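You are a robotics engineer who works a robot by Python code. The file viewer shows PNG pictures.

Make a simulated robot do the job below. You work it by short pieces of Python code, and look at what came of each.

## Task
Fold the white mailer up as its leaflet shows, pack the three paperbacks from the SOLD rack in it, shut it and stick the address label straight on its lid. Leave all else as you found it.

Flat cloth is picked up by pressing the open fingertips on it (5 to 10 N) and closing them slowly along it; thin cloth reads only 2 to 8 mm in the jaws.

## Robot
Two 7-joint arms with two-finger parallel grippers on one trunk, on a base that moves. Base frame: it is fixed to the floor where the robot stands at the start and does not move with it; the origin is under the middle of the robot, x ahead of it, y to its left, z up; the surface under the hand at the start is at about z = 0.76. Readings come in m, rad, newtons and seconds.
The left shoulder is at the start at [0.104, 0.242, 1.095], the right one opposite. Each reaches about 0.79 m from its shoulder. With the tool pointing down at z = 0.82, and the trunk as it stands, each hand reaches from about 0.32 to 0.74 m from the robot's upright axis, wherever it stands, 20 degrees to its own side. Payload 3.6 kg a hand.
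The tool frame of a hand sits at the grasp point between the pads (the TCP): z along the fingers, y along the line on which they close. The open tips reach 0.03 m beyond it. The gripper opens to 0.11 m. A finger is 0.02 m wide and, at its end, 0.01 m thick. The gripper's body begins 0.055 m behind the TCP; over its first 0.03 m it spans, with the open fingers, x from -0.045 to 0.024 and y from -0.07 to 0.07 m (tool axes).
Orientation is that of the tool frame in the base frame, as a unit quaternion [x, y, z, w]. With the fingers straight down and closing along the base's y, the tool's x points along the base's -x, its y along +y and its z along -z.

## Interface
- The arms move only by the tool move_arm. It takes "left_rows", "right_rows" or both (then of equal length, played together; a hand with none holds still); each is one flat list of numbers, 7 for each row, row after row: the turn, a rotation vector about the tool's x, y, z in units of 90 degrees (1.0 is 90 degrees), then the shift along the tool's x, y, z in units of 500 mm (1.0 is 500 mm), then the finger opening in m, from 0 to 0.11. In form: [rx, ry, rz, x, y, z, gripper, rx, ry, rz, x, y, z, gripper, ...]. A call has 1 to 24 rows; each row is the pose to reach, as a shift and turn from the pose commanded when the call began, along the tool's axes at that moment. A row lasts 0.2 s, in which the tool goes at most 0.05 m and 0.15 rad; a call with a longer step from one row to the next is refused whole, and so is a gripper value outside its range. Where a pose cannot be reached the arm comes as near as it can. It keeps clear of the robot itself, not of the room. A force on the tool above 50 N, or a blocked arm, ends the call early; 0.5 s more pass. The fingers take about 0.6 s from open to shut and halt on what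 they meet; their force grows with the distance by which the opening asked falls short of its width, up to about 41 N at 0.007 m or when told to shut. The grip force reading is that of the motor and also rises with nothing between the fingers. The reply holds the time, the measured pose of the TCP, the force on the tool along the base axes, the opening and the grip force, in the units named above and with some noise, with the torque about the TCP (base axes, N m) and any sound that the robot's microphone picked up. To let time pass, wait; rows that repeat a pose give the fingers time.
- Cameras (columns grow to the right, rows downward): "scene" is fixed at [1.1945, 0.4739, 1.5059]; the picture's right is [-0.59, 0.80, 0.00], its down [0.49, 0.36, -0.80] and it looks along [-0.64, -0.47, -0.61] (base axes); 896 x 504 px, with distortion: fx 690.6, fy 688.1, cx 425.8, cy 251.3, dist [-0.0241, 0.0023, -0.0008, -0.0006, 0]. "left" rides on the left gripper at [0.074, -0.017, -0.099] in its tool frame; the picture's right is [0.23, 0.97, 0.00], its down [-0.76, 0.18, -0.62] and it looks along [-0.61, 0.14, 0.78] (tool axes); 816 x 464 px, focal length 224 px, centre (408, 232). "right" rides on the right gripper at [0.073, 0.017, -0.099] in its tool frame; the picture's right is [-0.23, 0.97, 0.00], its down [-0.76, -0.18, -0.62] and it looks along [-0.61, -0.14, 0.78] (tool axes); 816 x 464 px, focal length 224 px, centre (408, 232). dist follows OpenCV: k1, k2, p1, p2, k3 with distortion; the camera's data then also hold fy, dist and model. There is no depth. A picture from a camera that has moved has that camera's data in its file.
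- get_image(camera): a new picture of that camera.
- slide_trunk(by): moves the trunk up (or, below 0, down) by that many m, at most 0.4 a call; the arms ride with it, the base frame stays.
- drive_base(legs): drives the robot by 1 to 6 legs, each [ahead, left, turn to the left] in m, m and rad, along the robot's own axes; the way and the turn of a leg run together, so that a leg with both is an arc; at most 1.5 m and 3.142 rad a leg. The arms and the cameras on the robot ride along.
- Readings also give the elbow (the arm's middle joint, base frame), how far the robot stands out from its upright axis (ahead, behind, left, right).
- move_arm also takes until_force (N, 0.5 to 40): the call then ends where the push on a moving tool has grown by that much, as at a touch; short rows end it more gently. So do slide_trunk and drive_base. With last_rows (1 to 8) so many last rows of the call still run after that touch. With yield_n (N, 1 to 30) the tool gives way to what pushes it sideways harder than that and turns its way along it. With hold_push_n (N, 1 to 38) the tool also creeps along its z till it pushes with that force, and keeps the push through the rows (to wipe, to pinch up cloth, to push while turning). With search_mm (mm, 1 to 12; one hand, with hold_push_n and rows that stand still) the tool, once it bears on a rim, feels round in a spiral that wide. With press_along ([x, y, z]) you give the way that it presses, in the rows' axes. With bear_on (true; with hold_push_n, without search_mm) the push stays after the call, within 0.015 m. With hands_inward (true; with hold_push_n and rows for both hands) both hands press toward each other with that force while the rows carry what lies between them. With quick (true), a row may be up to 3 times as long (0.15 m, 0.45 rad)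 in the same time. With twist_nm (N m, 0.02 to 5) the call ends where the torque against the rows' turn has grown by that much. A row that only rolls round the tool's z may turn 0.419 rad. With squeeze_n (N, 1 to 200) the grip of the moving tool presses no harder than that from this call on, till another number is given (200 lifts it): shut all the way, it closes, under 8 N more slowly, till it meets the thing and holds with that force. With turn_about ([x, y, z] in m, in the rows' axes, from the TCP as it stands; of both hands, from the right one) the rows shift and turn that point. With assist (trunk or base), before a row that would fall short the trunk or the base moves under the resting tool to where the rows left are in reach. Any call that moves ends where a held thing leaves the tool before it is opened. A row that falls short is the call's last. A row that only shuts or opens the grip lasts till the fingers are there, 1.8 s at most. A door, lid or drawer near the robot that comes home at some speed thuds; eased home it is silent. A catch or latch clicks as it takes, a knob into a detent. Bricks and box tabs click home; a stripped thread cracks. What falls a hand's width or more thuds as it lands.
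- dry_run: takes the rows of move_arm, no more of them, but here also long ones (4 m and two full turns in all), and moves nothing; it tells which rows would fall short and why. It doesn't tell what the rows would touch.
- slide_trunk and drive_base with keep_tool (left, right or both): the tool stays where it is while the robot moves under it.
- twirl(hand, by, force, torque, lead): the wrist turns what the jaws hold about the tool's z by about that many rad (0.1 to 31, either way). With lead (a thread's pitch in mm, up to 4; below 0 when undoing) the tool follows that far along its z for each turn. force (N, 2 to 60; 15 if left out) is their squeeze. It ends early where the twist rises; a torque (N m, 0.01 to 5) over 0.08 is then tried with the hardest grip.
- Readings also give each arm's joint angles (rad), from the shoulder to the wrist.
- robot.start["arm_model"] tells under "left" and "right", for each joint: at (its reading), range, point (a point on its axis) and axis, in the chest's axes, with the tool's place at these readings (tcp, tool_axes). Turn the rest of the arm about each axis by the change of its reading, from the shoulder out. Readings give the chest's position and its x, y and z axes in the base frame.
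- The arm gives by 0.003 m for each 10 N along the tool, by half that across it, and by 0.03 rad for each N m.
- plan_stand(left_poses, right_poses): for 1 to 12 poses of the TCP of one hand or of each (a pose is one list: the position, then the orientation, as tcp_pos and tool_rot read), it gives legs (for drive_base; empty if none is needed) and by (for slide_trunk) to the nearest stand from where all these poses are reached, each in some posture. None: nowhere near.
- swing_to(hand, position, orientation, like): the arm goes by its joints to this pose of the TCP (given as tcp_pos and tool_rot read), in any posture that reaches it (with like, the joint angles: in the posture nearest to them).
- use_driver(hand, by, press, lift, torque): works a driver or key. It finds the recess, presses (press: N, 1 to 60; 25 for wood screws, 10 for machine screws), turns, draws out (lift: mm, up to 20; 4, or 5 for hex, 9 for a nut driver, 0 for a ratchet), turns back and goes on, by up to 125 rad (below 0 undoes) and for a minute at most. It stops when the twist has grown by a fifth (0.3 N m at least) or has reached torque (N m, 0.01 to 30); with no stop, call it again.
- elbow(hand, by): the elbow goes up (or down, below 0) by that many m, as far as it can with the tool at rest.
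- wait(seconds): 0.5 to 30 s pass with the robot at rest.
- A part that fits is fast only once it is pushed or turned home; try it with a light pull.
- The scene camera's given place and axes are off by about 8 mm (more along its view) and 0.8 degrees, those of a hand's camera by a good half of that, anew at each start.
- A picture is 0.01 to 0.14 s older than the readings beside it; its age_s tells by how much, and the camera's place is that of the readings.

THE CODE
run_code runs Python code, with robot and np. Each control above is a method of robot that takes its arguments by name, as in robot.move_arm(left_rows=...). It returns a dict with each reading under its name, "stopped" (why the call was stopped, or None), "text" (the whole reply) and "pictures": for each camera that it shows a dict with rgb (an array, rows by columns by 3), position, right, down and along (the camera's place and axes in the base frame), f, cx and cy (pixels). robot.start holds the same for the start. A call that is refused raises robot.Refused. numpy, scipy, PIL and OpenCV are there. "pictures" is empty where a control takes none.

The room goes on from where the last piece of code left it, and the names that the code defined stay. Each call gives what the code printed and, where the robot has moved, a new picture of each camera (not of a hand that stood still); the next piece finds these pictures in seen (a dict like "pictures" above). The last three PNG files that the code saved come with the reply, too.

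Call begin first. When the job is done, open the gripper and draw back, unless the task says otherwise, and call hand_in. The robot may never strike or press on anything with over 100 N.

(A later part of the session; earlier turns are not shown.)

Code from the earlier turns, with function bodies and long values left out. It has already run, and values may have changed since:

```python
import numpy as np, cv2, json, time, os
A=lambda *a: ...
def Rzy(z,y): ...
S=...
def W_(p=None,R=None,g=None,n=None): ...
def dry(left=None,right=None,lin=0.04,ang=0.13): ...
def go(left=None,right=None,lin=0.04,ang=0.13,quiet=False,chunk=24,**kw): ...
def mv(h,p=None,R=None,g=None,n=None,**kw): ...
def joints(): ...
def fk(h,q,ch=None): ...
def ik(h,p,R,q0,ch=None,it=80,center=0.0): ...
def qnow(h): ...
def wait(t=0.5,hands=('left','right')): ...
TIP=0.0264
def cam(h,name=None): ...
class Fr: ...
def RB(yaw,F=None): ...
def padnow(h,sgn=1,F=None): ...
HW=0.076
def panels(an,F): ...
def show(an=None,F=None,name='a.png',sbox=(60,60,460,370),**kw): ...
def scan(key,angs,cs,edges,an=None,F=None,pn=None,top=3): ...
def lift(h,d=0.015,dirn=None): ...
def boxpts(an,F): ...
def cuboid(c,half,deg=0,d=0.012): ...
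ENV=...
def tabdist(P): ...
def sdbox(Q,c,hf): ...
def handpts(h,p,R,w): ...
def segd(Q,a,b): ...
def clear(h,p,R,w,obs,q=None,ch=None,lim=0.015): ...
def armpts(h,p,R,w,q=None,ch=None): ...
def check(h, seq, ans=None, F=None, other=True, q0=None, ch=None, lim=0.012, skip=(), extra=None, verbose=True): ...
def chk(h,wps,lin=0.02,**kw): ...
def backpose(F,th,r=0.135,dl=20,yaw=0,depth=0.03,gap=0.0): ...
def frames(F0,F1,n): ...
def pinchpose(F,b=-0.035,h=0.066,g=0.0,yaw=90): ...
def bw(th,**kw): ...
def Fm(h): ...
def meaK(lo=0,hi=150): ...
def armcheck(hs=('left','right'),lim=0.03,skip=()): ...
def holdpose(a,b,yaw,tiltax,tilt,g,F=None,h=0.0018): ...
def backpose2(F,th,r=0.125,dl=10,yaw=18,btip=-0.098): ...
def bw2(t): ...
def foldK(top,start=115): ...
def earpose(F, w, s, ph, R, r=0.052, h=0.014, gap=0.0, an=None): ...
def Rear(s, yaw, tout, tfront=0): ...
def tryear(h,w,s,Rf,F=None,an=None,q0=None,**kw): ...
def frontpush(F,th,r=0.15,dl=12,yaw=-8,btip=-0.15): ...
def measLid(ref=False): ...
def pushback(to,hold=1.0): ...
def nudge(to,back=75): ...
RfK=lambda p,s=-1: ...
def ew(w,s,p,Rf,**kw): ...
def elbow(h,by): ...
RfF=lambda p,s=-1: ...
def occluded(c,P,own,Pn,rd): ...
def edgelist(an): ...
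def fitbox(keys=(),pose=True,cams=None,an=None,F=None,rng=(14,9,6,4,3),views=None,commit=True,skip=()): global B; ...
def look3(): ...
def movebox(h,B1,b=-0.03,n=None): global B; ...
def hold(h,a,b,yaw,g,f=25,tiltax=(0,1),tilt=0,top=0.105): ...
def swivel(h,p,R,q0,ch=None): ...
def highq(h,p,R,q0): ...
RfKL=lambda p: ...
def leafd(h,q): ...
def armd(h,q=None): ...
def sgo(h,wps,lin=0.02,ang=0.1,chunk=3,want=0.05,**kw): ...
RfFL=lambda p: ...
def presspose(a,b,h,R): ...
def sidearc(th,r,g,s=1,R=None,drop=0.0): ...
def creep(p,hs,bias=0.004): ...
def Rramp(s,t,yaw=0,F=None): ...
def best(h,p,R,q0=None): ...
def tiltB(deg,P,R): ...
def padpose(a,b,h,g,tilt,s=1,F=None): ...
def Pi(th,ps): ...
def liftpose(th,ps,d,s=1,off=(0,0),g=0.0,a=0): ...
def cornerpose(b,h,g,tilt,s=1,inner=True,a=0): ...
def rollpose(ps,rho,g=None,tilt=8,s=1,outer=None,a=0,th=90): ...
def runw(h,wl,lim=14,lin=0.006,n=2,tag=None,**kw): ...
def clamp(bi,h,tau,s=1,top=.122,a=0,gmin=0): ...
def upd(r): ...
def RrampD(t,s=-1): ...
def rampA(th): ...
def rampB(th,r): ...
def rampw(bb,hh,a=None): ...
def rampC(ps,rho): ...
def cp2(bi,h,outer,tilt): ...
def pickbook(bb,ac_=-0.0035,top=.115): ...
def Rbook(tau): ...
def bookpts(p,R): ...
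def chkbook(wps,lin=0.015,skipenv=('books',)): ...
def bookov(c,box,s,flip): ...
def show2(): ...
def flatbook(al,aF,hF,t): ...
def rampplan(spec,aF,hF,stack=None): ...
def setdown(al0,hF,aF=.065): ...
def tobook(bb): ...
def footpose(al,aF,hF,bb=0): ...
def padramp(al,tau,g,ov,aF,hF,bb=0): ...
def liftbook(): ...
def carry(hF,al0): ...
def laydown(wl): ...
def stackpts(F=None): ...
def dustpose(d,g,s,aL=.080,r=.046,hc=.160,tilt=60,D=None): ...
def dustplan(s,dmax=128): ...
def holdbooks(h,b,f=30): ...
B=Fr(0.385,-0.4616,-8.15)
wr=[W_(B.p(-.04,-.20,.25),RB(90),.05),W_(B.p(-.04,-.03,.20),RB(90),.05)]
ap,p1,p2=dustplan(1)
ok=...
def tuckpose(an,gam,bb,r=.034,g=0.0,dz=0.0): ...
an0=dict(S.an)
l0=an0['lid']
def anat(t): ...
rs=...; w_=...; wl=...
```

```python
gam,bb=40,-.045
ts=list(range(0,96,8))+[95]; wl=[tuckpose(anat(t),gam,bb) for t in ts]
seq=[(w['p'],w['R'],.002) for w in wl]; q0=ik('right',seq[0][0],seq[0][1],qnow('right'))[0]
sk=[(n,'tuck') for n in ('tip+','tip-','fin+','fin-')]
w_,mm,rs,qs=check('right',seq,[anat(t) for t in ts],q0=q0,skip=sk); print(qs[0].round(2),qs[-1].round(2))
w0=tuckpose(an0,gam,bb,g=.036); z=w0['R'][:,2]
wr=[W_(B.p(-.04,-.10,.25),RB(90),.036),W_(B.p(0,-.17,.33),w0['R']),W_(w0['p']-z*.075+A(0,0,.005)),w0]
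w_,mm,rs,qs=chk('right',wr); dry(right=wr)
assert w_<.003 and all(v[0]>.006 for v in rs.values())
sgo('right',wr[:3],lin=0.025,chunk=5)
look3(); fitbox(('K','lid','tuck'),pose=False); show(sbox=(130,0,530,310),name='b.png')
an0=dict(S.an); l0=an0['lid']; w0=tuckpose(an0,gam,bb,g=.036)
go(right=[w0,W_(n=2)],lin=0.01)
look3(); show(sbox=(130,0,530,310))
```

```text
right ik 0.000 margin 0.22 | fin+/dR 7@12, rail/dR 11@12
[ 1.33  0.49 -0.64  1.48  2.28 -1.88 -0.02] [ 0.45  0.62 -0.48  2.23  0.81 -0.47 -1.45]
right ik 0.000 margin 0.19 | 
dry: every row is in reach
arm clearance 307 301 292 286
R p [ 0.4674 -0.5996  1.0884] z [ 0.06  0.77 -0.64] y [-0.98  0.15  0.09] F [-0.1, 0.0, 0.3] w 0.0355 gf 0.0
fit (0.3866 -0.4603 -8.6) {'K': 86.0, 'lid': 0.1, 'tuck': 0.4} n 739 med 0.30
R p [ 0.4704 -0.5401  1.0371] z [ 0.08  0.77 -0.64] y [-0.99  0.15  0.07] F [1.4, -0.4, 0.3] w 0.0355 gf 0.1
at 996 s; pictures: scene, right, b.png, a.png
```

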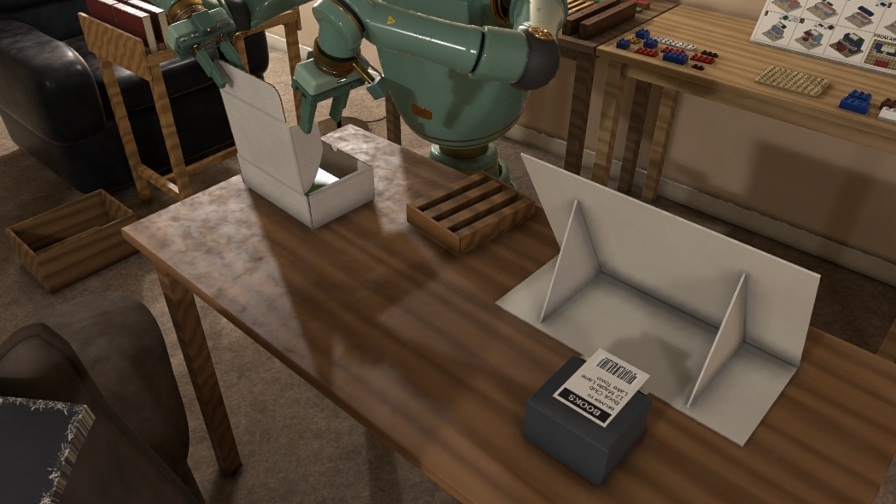

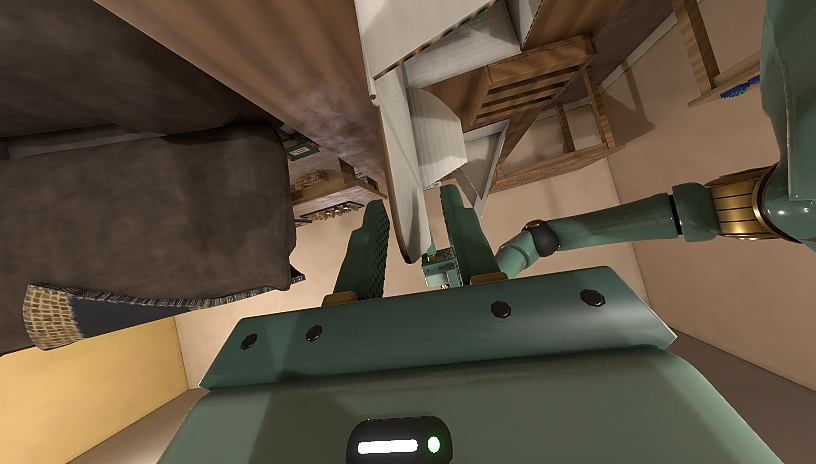

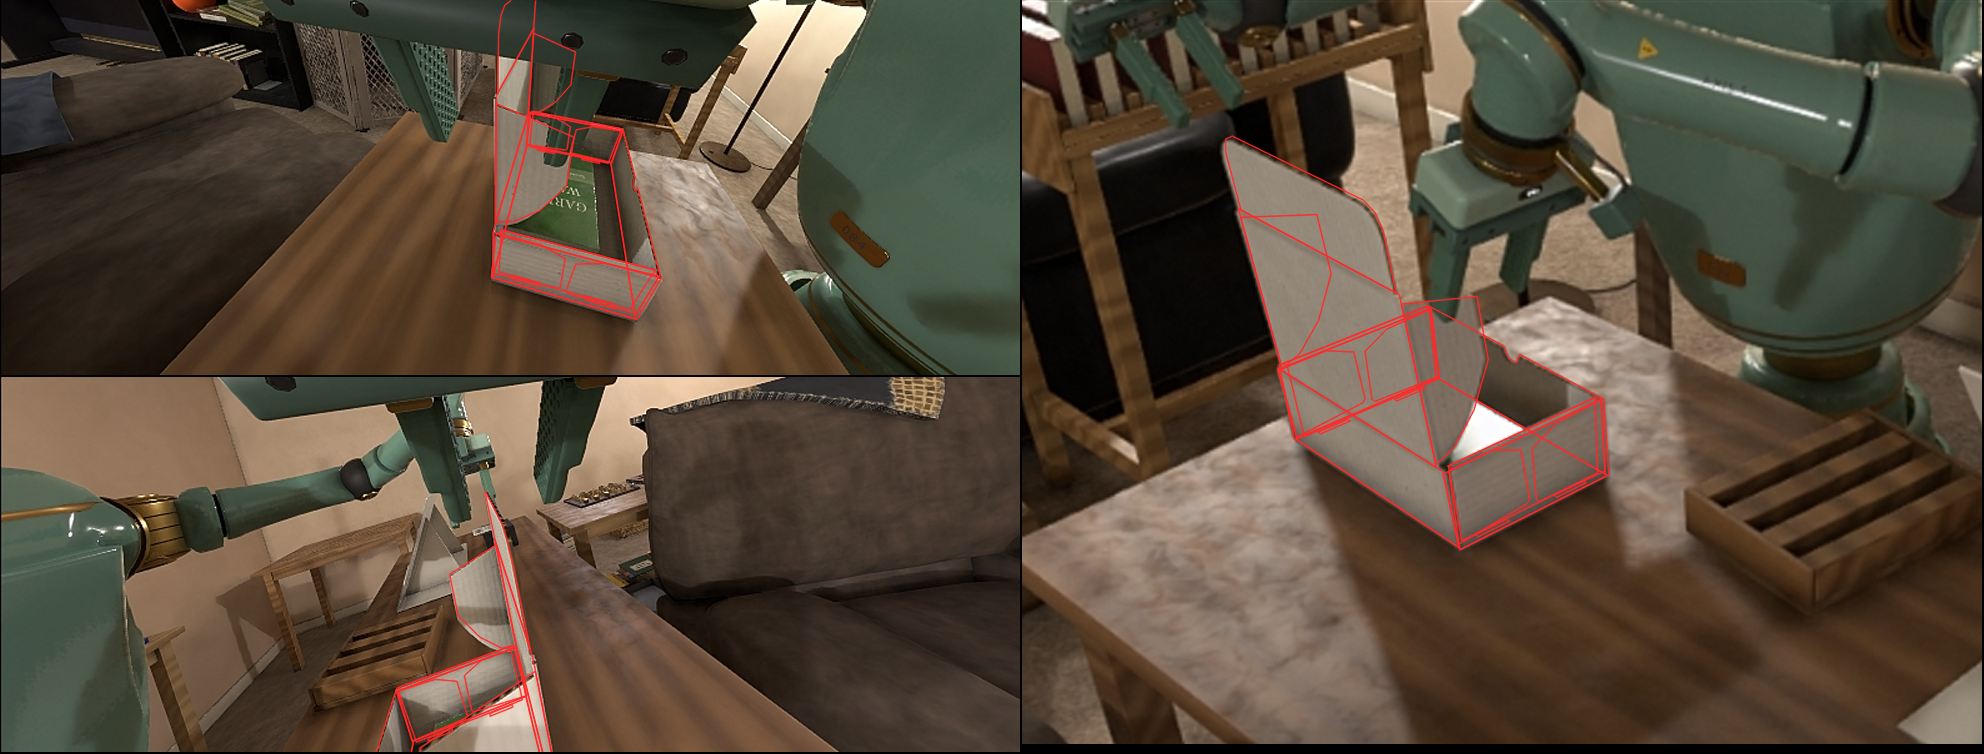

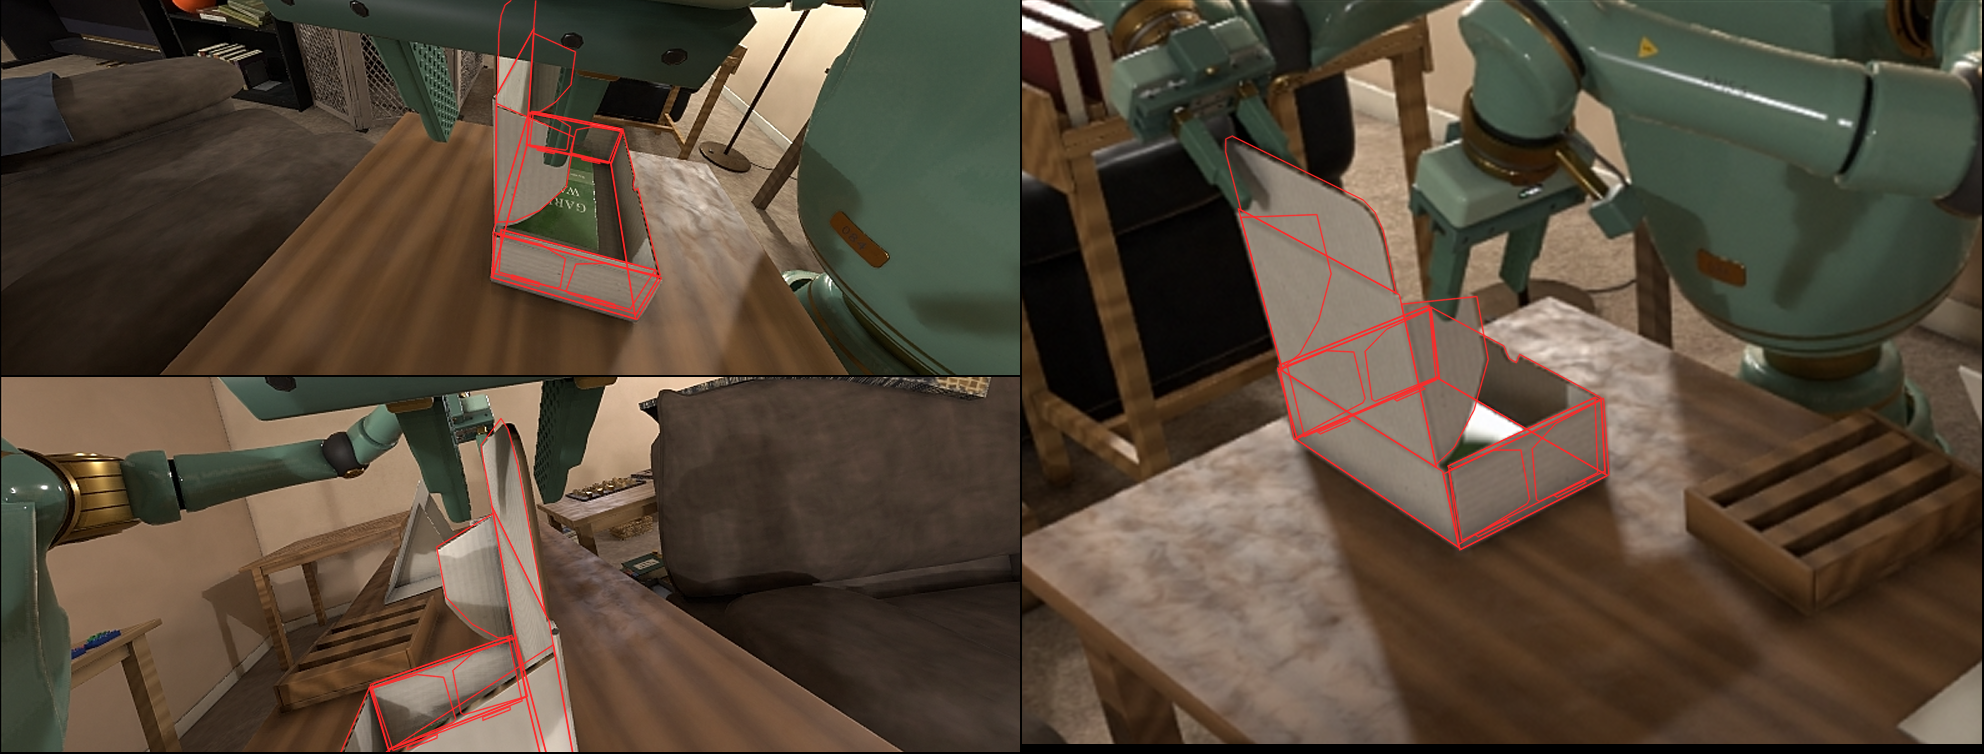

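```python
go(right=[W_(None,None,0.0,1),W_(n=6)],squeeze_n=22); print(Fm('right'))
def anat(t): return dict(an0,tuck=t,lid=l0+min(1,t/25)*6)
ts=[8,16,24,34,44,54]
ok=runw('right',[tuckpose(anat(t),gam,bb,dz=-.001) for t in ts],lim=12,lin=0.006,ang=0.06,tag=ts)
look3(); S.an=anat(54); fitbox(('K','lid','tuck')); show(sbox=(130,0,530,310))
```

```text
R p [ 0.4701 -0.5403  1.0371] z [ 0.07  0.77 -0.64] y [-0.99  0.15  0.07] F [-0.8, -1.0, -0.4] w 0.0025 gf 21.6
[-0.1  0.   0.2]
8 [ 0.0834 -0.0469  0.2551] [ 0.0809 -0.0469  0.2548] [-1.1  0.6  2.3] [-0.1 -0.   0. ] gf 21.3 0.248 0
16 [ 0.0727 -0.048   0.254 ] [ 0.0703 -0.048   0.2533] [-1.4 -0.9  3. ] [-0.5  0.2  0.1] gf 20.8 0.238 0
24 [ 0.0627 -0.0472  0.2534] [ 0.0604 -0.0472  0.2523] [-1.3  0.6  1.8] [ 0.2 -0.2  0.2] gf 21.3 0.229 0
34 [ 0.0583 -0.048   0.2496] [ 0.0563 -0.048   0.2481] [-1.6  1.6  2.5] [0.3 0.2 0.1] gf 20.9 0.217 0
44 [ 0.0518 -0.0483  0.2459] [ 0.05   -0.0482  0.2441] [-1.  -0.2  2.3] [-0.1  0.6  0.3] gf 21.3 0.198 0
54 [ 0.049  -0.0474  0.2412] [ 0.0476 -0.0474  0.2391] [-1.  -0.1  1. ] [ 0.  -0.1 -0.7] gf 21.9 0.176 0
fit (0.3875 -0.4610 -9.3) {'K': 85.1, 'lid': 7.3, 'tuck': 54.0} n 714 med 0.42
at 1006 s; pictures: scene, right, a.png
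```

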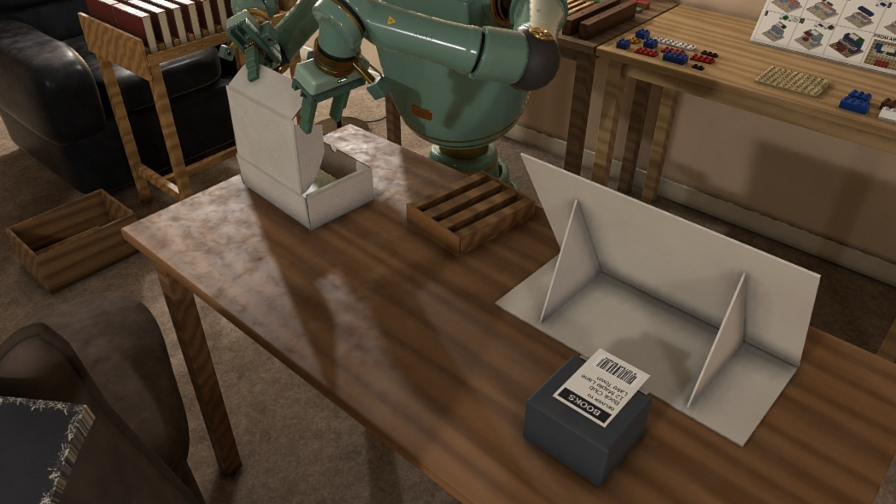

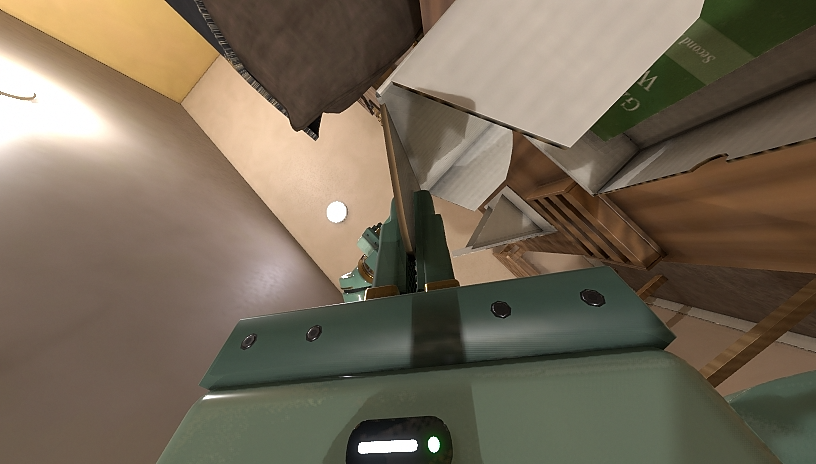

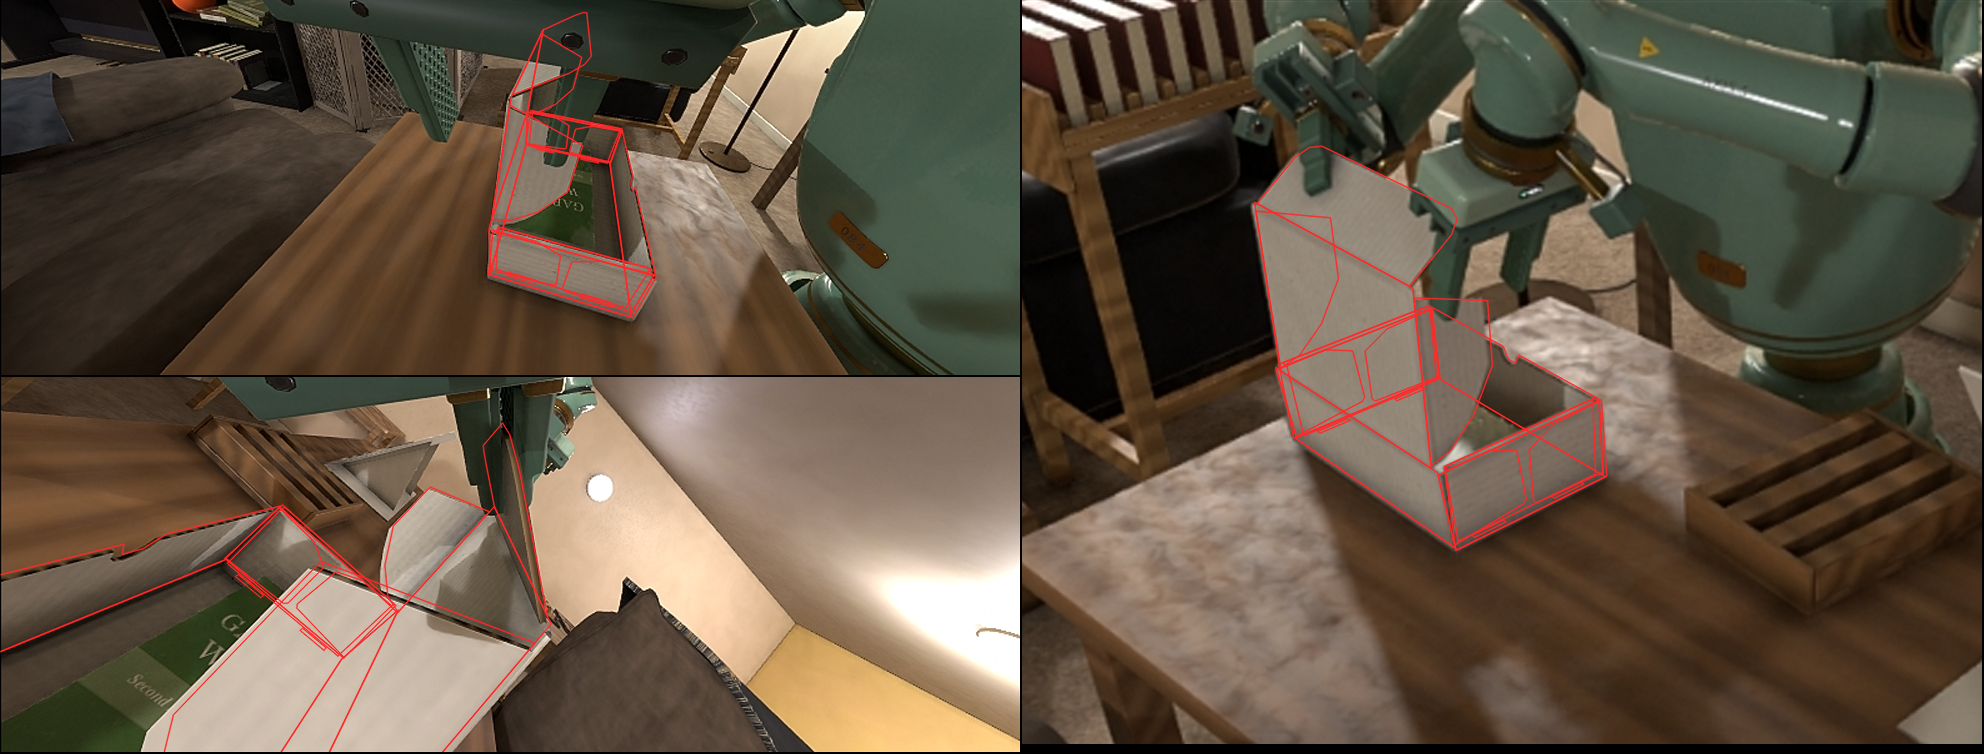

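```python
Bfit=B; B=Fr(0.3866,-0.4603,-8.6)
ts=[64,74,84,90,95]
ok=runw('right',[tuckpose(anat(t),gam,bb,dz=-.001) for t in ts],lim=12,lin=0.006,ang=0.06,tag=ts)
c95=cam('right'); print(S.r['right_ft_torque'],qnow('right'))
if ok:
    ts=[85,75,66]
    ok=runw('right',[tuckpose(dict(anat(t),lid=l0+4),gam,bb,dz=-.0005) for t in ts],lim=12,lin=0.006,ang=0.06,tag=ts)
    mv('right',g=0.026,n=4,squeeze_n=200,quiet=True)
    p,R=S.cmd['right']; go(right=[W_(p-R[:,2]*.075)],lin=0.012)
look3(); S.an=dict(anat(64),lid=2); fitbox(('K','lid','tuck','dR','dL')); show(sbox=(130,0,530,310))
```

```text
64 [ 0.0455 -0.0484  0.2356] [ 0.0444 -0.0484  0.2334] [-1.1 -1.   1.8] [ 0.4  0.2 -0.2] gf 20.8 0.156 0
74 [ 0.0434 -0.0463  0.2292] [ 0.0428 -0.0463  0.2268] [-0.8 -1.1  0.2] [-0.1  0.3  0.6] gf 21.8 0.140 0
84 [ 0.0424 -0.0468  0.223 ] [ 0.0422 -0.0468  0.2205] [-0.4  0.5  0.1] [-0.   0.5  0.1] gf 21.4 0.130 0
90 [ 0.0415 -0.0472  0.2196] [ 0.0416 -0.0472  0.2171] [-0.2 -1.1  0.2] [-0.2  0.3  0.1] gf 20.8 0.125 0
95 [ 0.0409 -0.0471  0.2172] [ 0.0412 -0.0471  0.2148] [-0.3  0.4  0.3] [-0.1 -0.3  0.1] gf 21.6 0.123 0
[0.01, 0.2, 0.12] [ 0.356  0.543 -0.394  2.251  0.927 -0.503 -1.67 ]
85 [ 0.0467 -0.0474  0.2252] [ 0.0465 -0.0474  0.2228] [-0.5 -0.6 -0.1] [-0.2  0.2 -0.1] gf 21.6 0.130 0
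75 [ 0.0498 -0.0467  0.2291] [ 0.0491 -0.0467  0.2267] [0.1 0.2 0.1] [-0.1 -0.2 -0.1] gf 21.7 0.141 0
66 [ 0.0509 -0.0474  0.2356] [ 0.0499 -0.0474  0.2333] [ 0.3 -1.1  0.2] [-0.4  0.1 -0.3] gf 20.8 0.155 0
R p [ 0.3572 -0.5826  1.0262] z [ 0.7   0.67 -0.26] y [-0.4   0.07 -0.91] F [-0.1, 0.1, -0.3] w 0.0256 gf 0.0
fit (0.3916 -0.4599 -9.2) {'K': 86.0, 'lid': 3.4, 'tuck': 61.9, 'dR': 85.8, 'dL': 92.7} n 846 med 0.41
at 1018 s; pictures: scene, right, a.png
```

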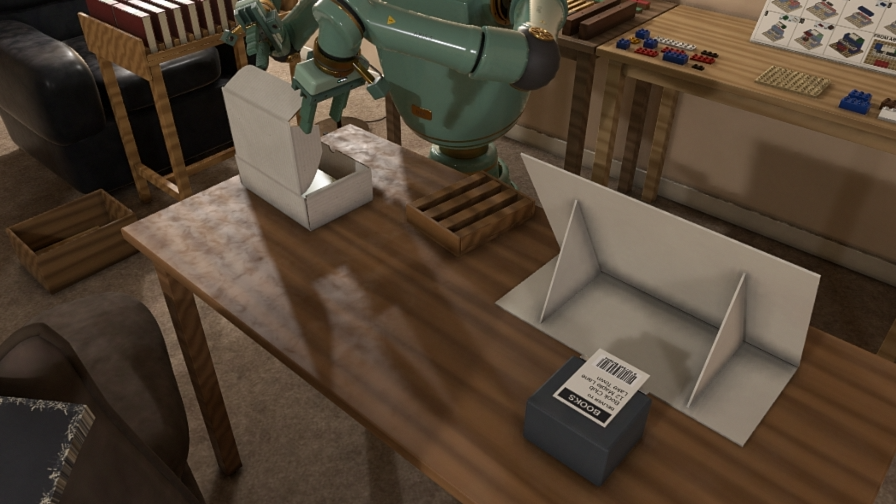

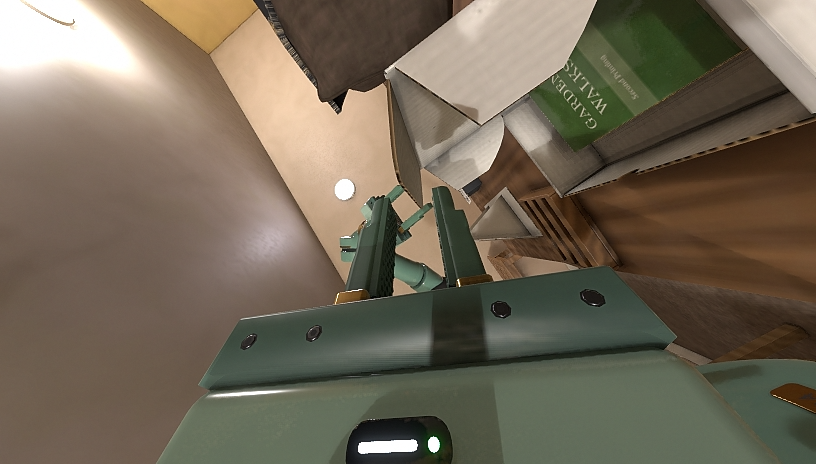

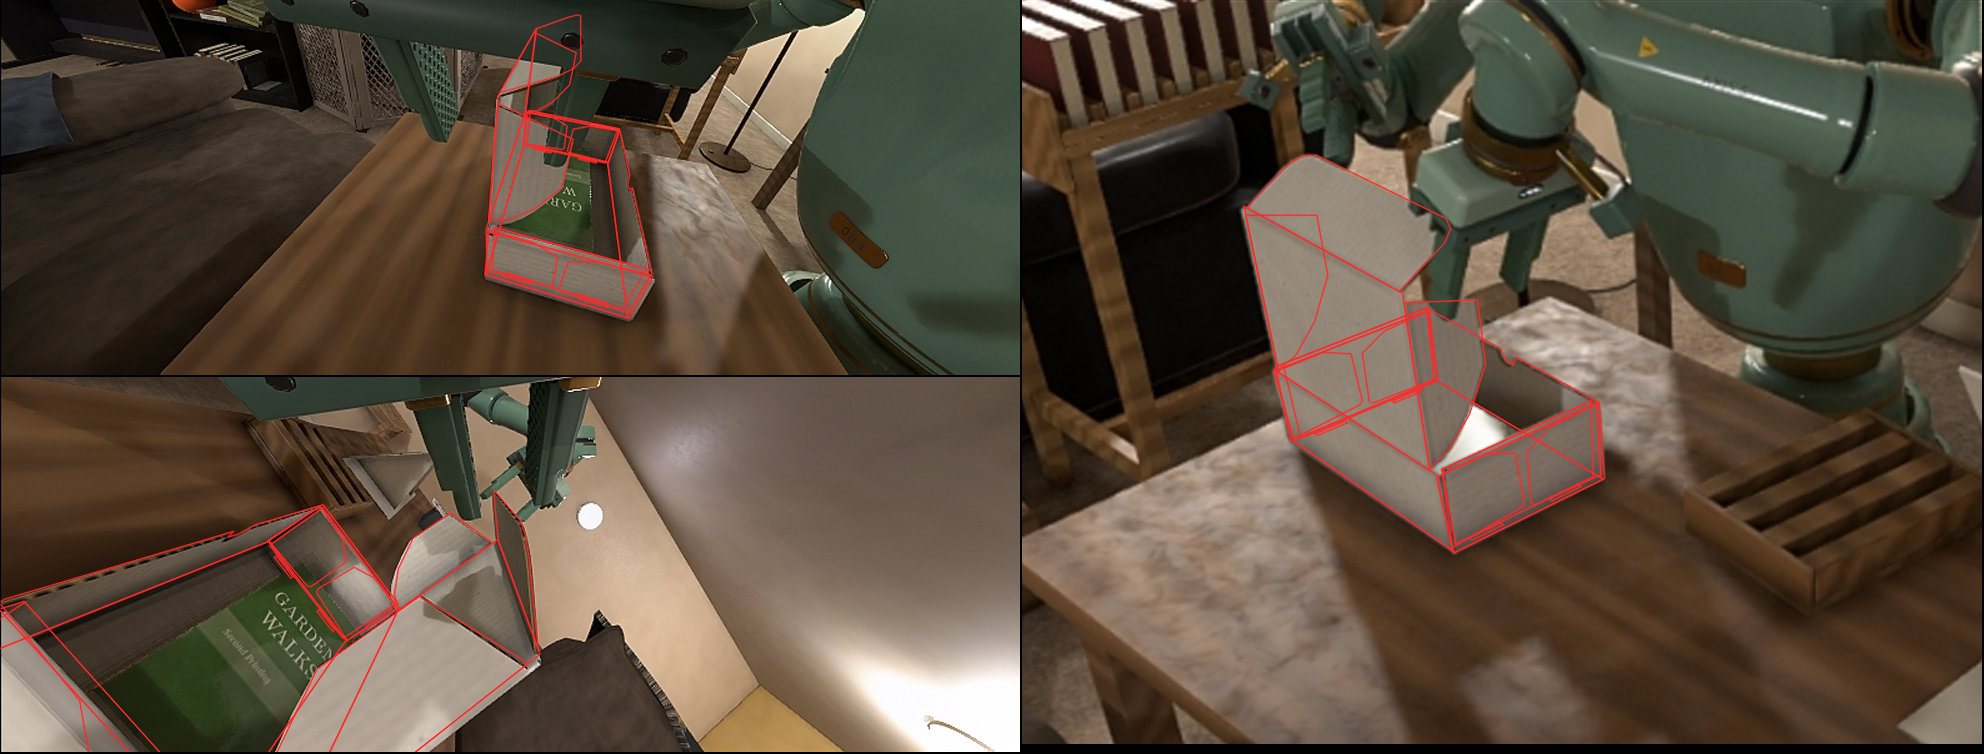

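```python
p,R=S.cmd['right']
wr=[W_(p+A(-.01,-.03,.05),R,0.0),W_(B.p(-.05,-.12,.33),RB(60)),W_(B.p(-.045,0,.29),RB(0))]
w_,mm,rs,qs=chk('right',wr); rr_=dry(right=wr)
assert w_<.003 and all(v[0]>.008 for v in rs.values()) and 'short' not in rr_['text']
sgo('right',wr,lin=0.025,chunk=5)
look3(); fitbox(('F','K','lid','tuck','dR','dL')); show(sbox=(130,0,530,310)); joints()
```

```text
right ik 0.008 margin 0.02 | 
dry: right hand would fall short: row 4, 5 (row 4: joint 4 at its end (1 is at the shoulder); short by 0.005 m and 0.122 rad; another posture of the arm reaches the last pose; with assist the robot looks for a place from which the rows are in reach)
Traceback (most recent call last):
  File "code157", line 4, in <module>
    assert w_<.003 and all(v[0]>.008 for v in rs.values()) and 'short' not in rr_['text']
           ^^^^^^^^^^^^^^^^^^^^^^^^^^^^^^^^^^^^^^^^^^^^^^^^^^^^^^^^^^^^^^^^^^^^^^^^^^^^^^
AssertionError
at 1018 s; pictures: scene
```

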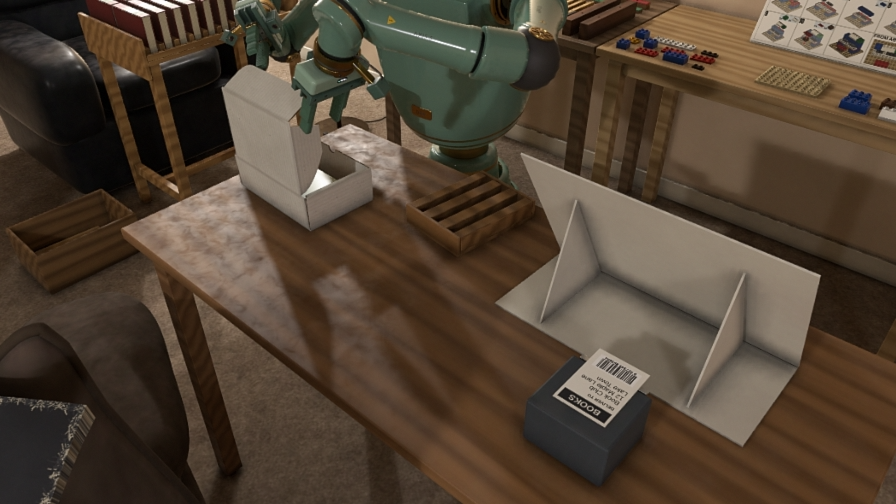

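```python
wr=[W_(B.p(.02,-.135,.31),tuckpose(anat(30),gam,bb)['R'],0.0),W_(B.p(.0,-.10,.32),RB(70)),W_(B.p(-.03,0,.29),RB(0))]
w_,mm,rs,qs=chk('right',wr); rr_=dry(right=wr)
assert w_<.003 and all(v[0]>.008 for v in rs.values()) and 'short' not in rr_['text']
sgo('right',wr,lin=0.025,chunk=5)
look3(); fitbox(('F','K','lid','tuck','dR','dL')); show(sbox=(130,0,530,310)); joints()
```

```text
right ik 0.000 margin 0.08 | 
dry: every row is in reach
arm clearance 267 296 310 311 311 322 322
R p [ 0.3619 -0.4567  1.0534] z [-0.  0. -1.] y [0.16 0.99 0.  ] F [-1.3, -0.7, -0.4] w 0.0 gf 31.7
fit (0.3901 -0.4614 -9.6) {'F': 89.3, 'K': 86.3, 'lid': 3.0, 'tuck': 59.8, 'dR': 91.5, 'dL': 97.8} n 930 med 0.38
left [1.724, 0.646, -1.223, 1.445, 2.433, -1.932, -0.187] elbow [0.2925, -0.0181, 1.1177]
right [2.224, 0.288, -1.717, 1.689, 2.567, -1.826, 2.025] elbow [0.2553, -0.726, 1.2497]
base [-0.0905, -0.3995, -0.07] chest [-0.0203, -0.4041, 1.1254] travel [-0.239, 0.524] out [0.633, 0.322, 0.483, 0.362]
at 1028 s; pictures: scene, right, a.png
```

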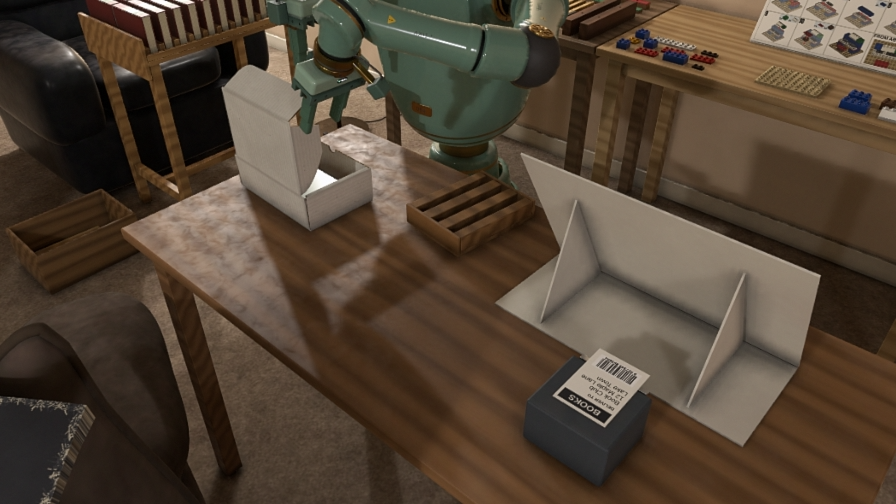

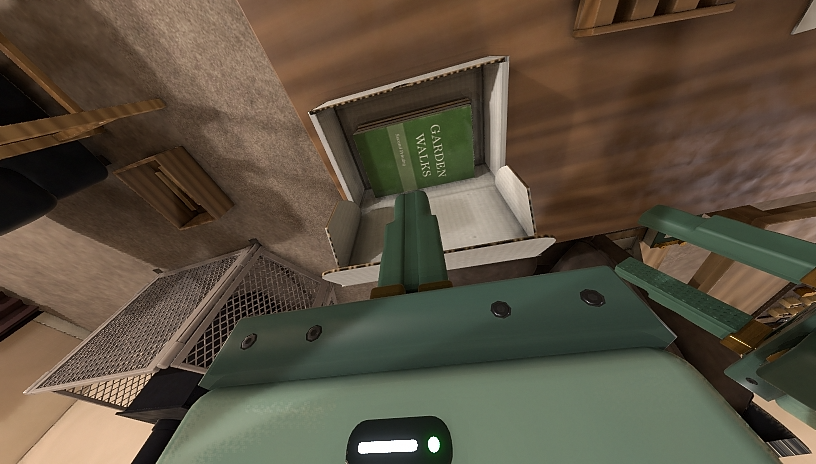

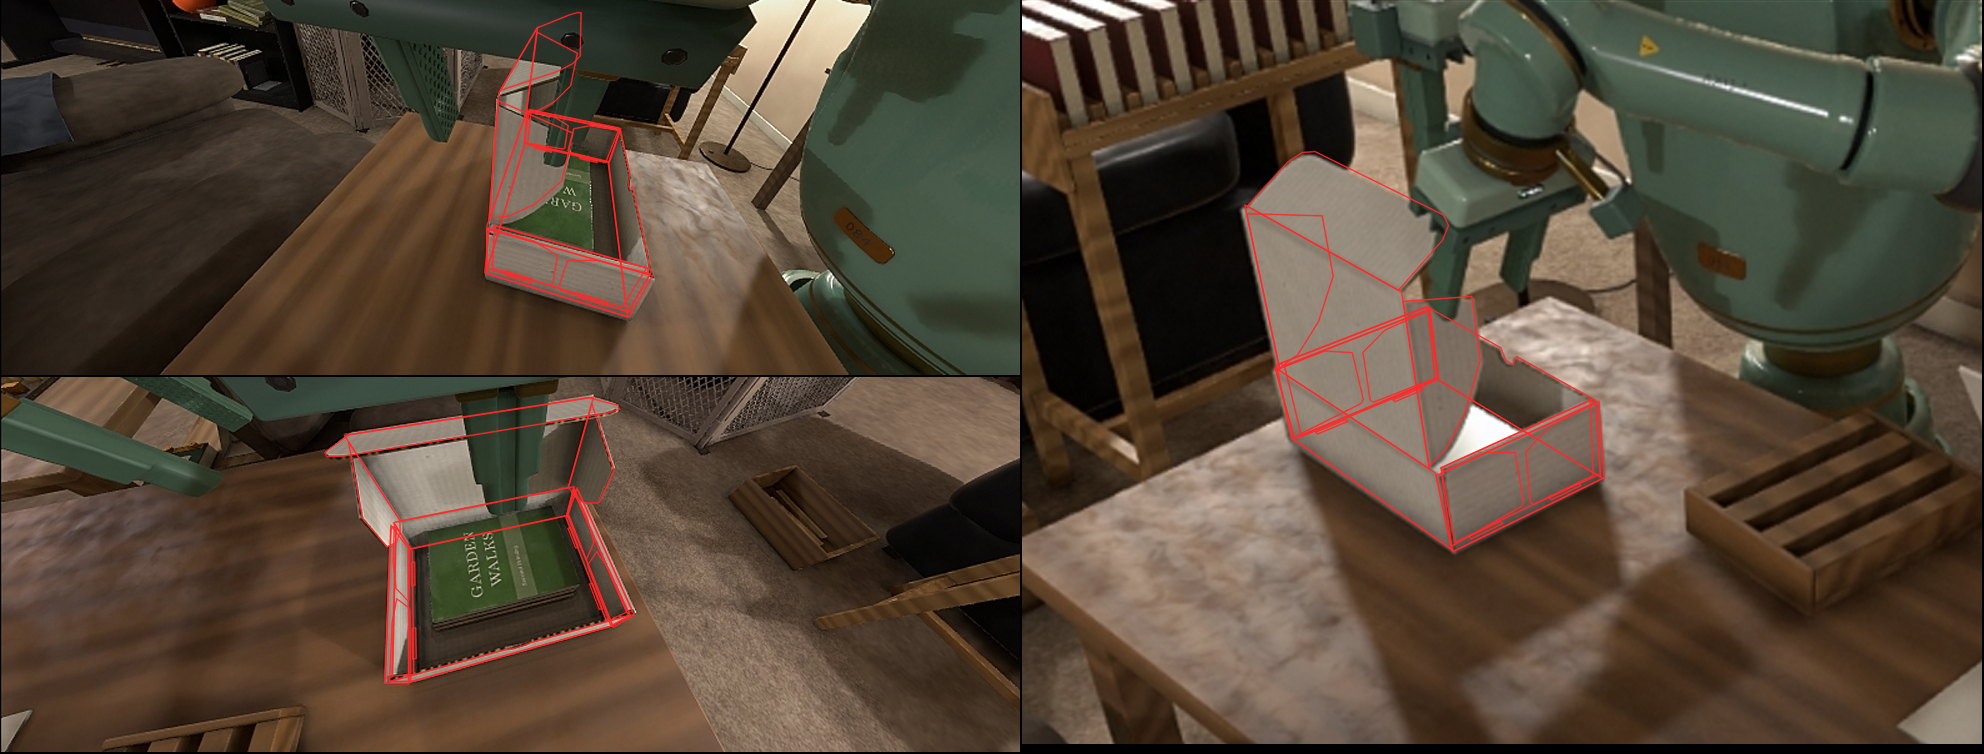

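```python
def lidpt(phi,x=.149,K=87.):
    k=np.radians(K); f=np.radians(phi)
    return A(HW+.0735*np.cos(k)-x*np.cos(f),.0009+.0735*np.sin(k)+x*np.sin(f))
def creasew(phi,t=64,bb=-.04,dz=0.,da=-.002):
    q=lidpt(phi); hh=q[1]+.001+max(0,(.010-da)*np.tan(np.radians(phi-t)))+dz
    return W_(B.p(q[0]+da,bb,hh+TIP),RB(0),0.0)
def anphi(phi,t): return dict(S.an,K=87,lid=180-phi-87,tuck=t)
w0=creasew(90.7,60,dz=.012,da=-.001)
wr=[W_(B.p(.02,-.04,.30),RB(0),0.0),w0]
w_,mm,rs,qs=chk('right',wr); assert w_<.003 and all(v[0]>.006 for v in rs.values())
phs=[85,80,74,68,62,56,50,44,38,32]
check('right',[(w['p'],w['R'],0) for w in [creasew(f) for f in phs]],[anphi(f,64) for f in phs],q0=qs[-1],skip=[(n,k) for n in('tip+','tip-') for k in('tuck','lid')])
go(right=wr,lin=0.015,quiet=True)
for dz in (.006,.003,.001,-.001,-.002,-.003,-.004):
    runw('right',[creasew(90.7,60,dz=dz,da=-.001)],tag=[dz])
    if Fm('right')[2]>2.2: break
dz0=dz
ok=runw('right',[creasew(f,62,dz=min(dz0,0)-.0005) for f in (87,83,78,72,66,60)],lim=12,lin=0.004,tag=(87,83,78,72,66,60))
look3(); S.an=anphi(60,64); fitbox(('K','lid','tuck','dR','dL')); show(sbox=(130,0,530,310))
```

```text
right ik 0.000 margin 0.29 | tip-/tuck 8@5, tip+/tuck 8@5
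right ik 0.000 margin 0.43 | 
0.006 [ 0.0808 -0.0431  0.2357] [ 0.0808 -0.0431  0.2357] [-0.2 -0.3 -0.2] [ 0.   0.4 -0.3] gf 31.5 0.322 0
0.003 [ 0.0812 -0.0412  0.2326] [ 0.0812 -0.0412  0.2326] [-0.2  0.4  0. ] [0.1 0.1 0.4] gf 32.0 0.322 0
0.001 [ 0.0813 -0.0417  0.2321] [ 0.0813 -0.0417  0.2321] [0.2 0.9 2.3] [0.4 0.3 0.1] gf 31.9 0.322 0
87 [ 0.071  -0.0424  0.2299] [ 0.071  -0.0424  0.2299] [ 0.1 -0.4  4.4] [-0.3  0.5  0.2] gf 32.7 0.322 0
83 [ 0.0603 -0.0425  0.2273] [ 0.0603 -0.0425  0.2273] [-0.1  0.2  4.3] [ 0.4 -0.1 -0.4] gf 31.9 0.322 0
78 [ 0.0485 -0.0423  0.2227] [ 0.0485 -0.0423  0.2227] [-0.6 -1.4  5.6] [ 0.4  0.3 -0.1] gf 32.1 0.322 0
72 [ 0.0313 -0.0421  0.2186] [ 0.0313 -0.0421  0.2186] [-0.3 -1.4  5.1] [ 0.1 -0.  -0.1] gf 32.2 0.322 0
66 [ 0.0171 -0.0426  0.2139] [ 0.0171 -0.0426  0.2139] [-1.4 -5.7  8.8] [ 0.2  0.  -0. ] gf 32.2 0.322 0
60 [ 0.0033 -0.0412  0.2065] [ 0.0033 -0.0412  0.2065] [-3.7 -2.9 10.8] [ 0.1  0.2 -0.3] gf 31.4 0.322 0
fit (0.3914 -0.4590 -8.6) {'K': 88.6, 'lid': 29.8, 'tuck': 64.1, 'dR': 91.5, 'dL': 93.4} n 638 med 0.32
at 1040 s; pictures: scene, right, a.png
```

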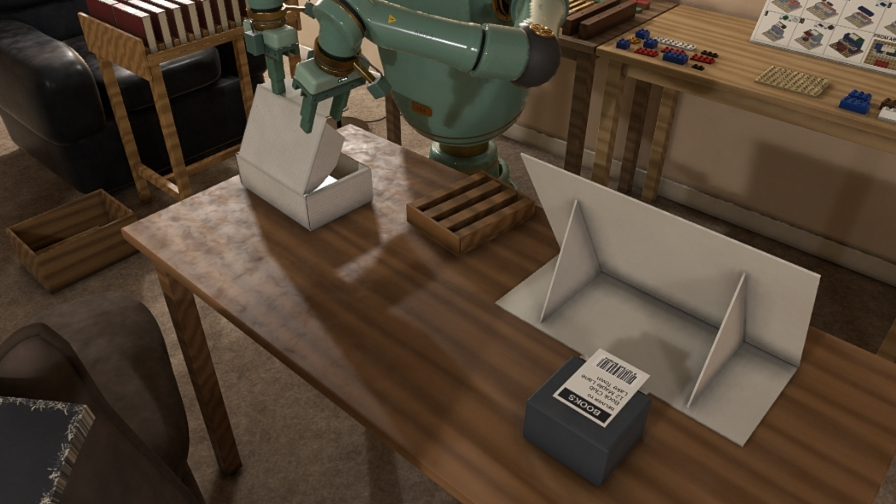

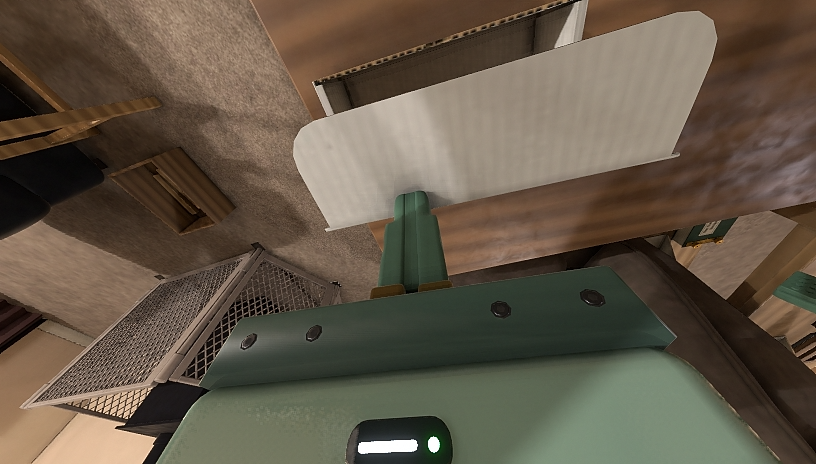

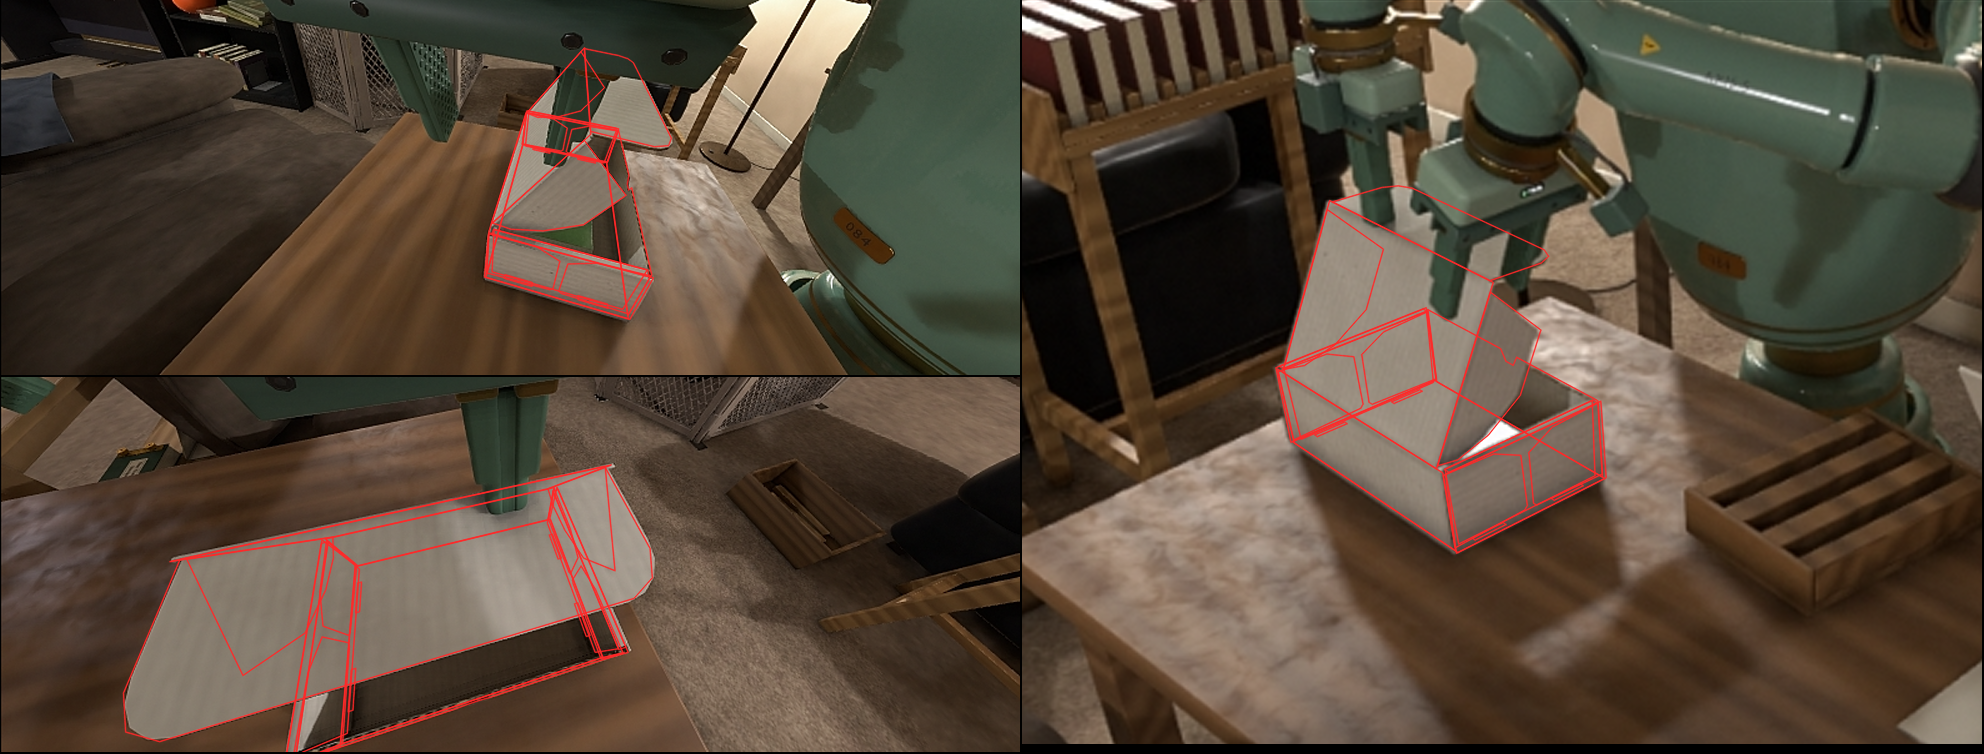

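```python
def lidpt(phi,x=.149,K=88.6):
    k=np.radians(K); f=np.radians(phi)
    return A(HW+.0735*np.cos(k)-x*np.cos(f),.0009+.0735*np.sin(k)+x*np.sin(f))
bR=padnow('right')[1]; print(padnow('right'),lidpt(61.6))
phs=(60,55,50,45,40,36,32)
ok=runw('right',[creasew(f,64,bb=bR,dz=-.0003,da=-.002) for f in phs],lim=12,lin=0.004,tag=phs)
look3(); S.an=anphi(32,64); fitbox(('F','K','lid','tuck','dR','dL')); show(sbox=(130,0,530,310))
```

```text
[ 0.0017 -0.0438  0.2065] [0.0069 0.2054]
60 [ 0.0015 -0.0439  0.2065] [ 0.0015 -0.0439  0.2065] [-2.9  0.7  8.4] [0.3 0.4 0.1] gf 32.2 0.321 0
55 [-0.0099 -0.0445  0.1991] [-0.0099 -0.0445  0.1991] [-3.7 -3.2  8.6] [-0.2 -0.3  0.2] gf 31.9 0.315 0
50 [-0.0213 -0.0438  0.1908] [-0.0213 -0.0438  0.1908] [-4.1 -1.1  7.4] [-0.2  0.2  0.3] gf 32.2 0.306 0
45 [-0.0325 -0.0461  0.1829] [-0.0325 -0.0461  0.1829] [-4.8 -1.3  6.9] [ 0.2 -0.1 -0.2] gf 31.4 0.297 0
40 [-0.0396 -0.0449  0.1716] [-0.0396 -0.0449  0.1716] [-2.8  1.   4.8] [-0.1 -0.  -0. ] gf 31.7 0.286 0
36 [-0.0464 -0.0441  0.163 ] [-0.0464 -0.0441  0.163 ] [-1.2  1.   2.9] [-0.3  0.2 -0.3] gf 31.9 0.277 0
32 [-0.0502 -0.0452  0.1544] [-0.0502 -0.0452  0.1544] [-1.9  0.8  2.9] [-0.4 -0.1  0.4] gf 31.7 0.269 0
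fit (0.3929 -0.4586 -8.4) {'F': 88.4, 'K': 90.6, 'lid': 57.9, 'tuck': 59.7, 'dR': 91.5, 'dL': 94.6} n 610 med 0.33
at 1048 s; pictures: scene, right, a.png
```

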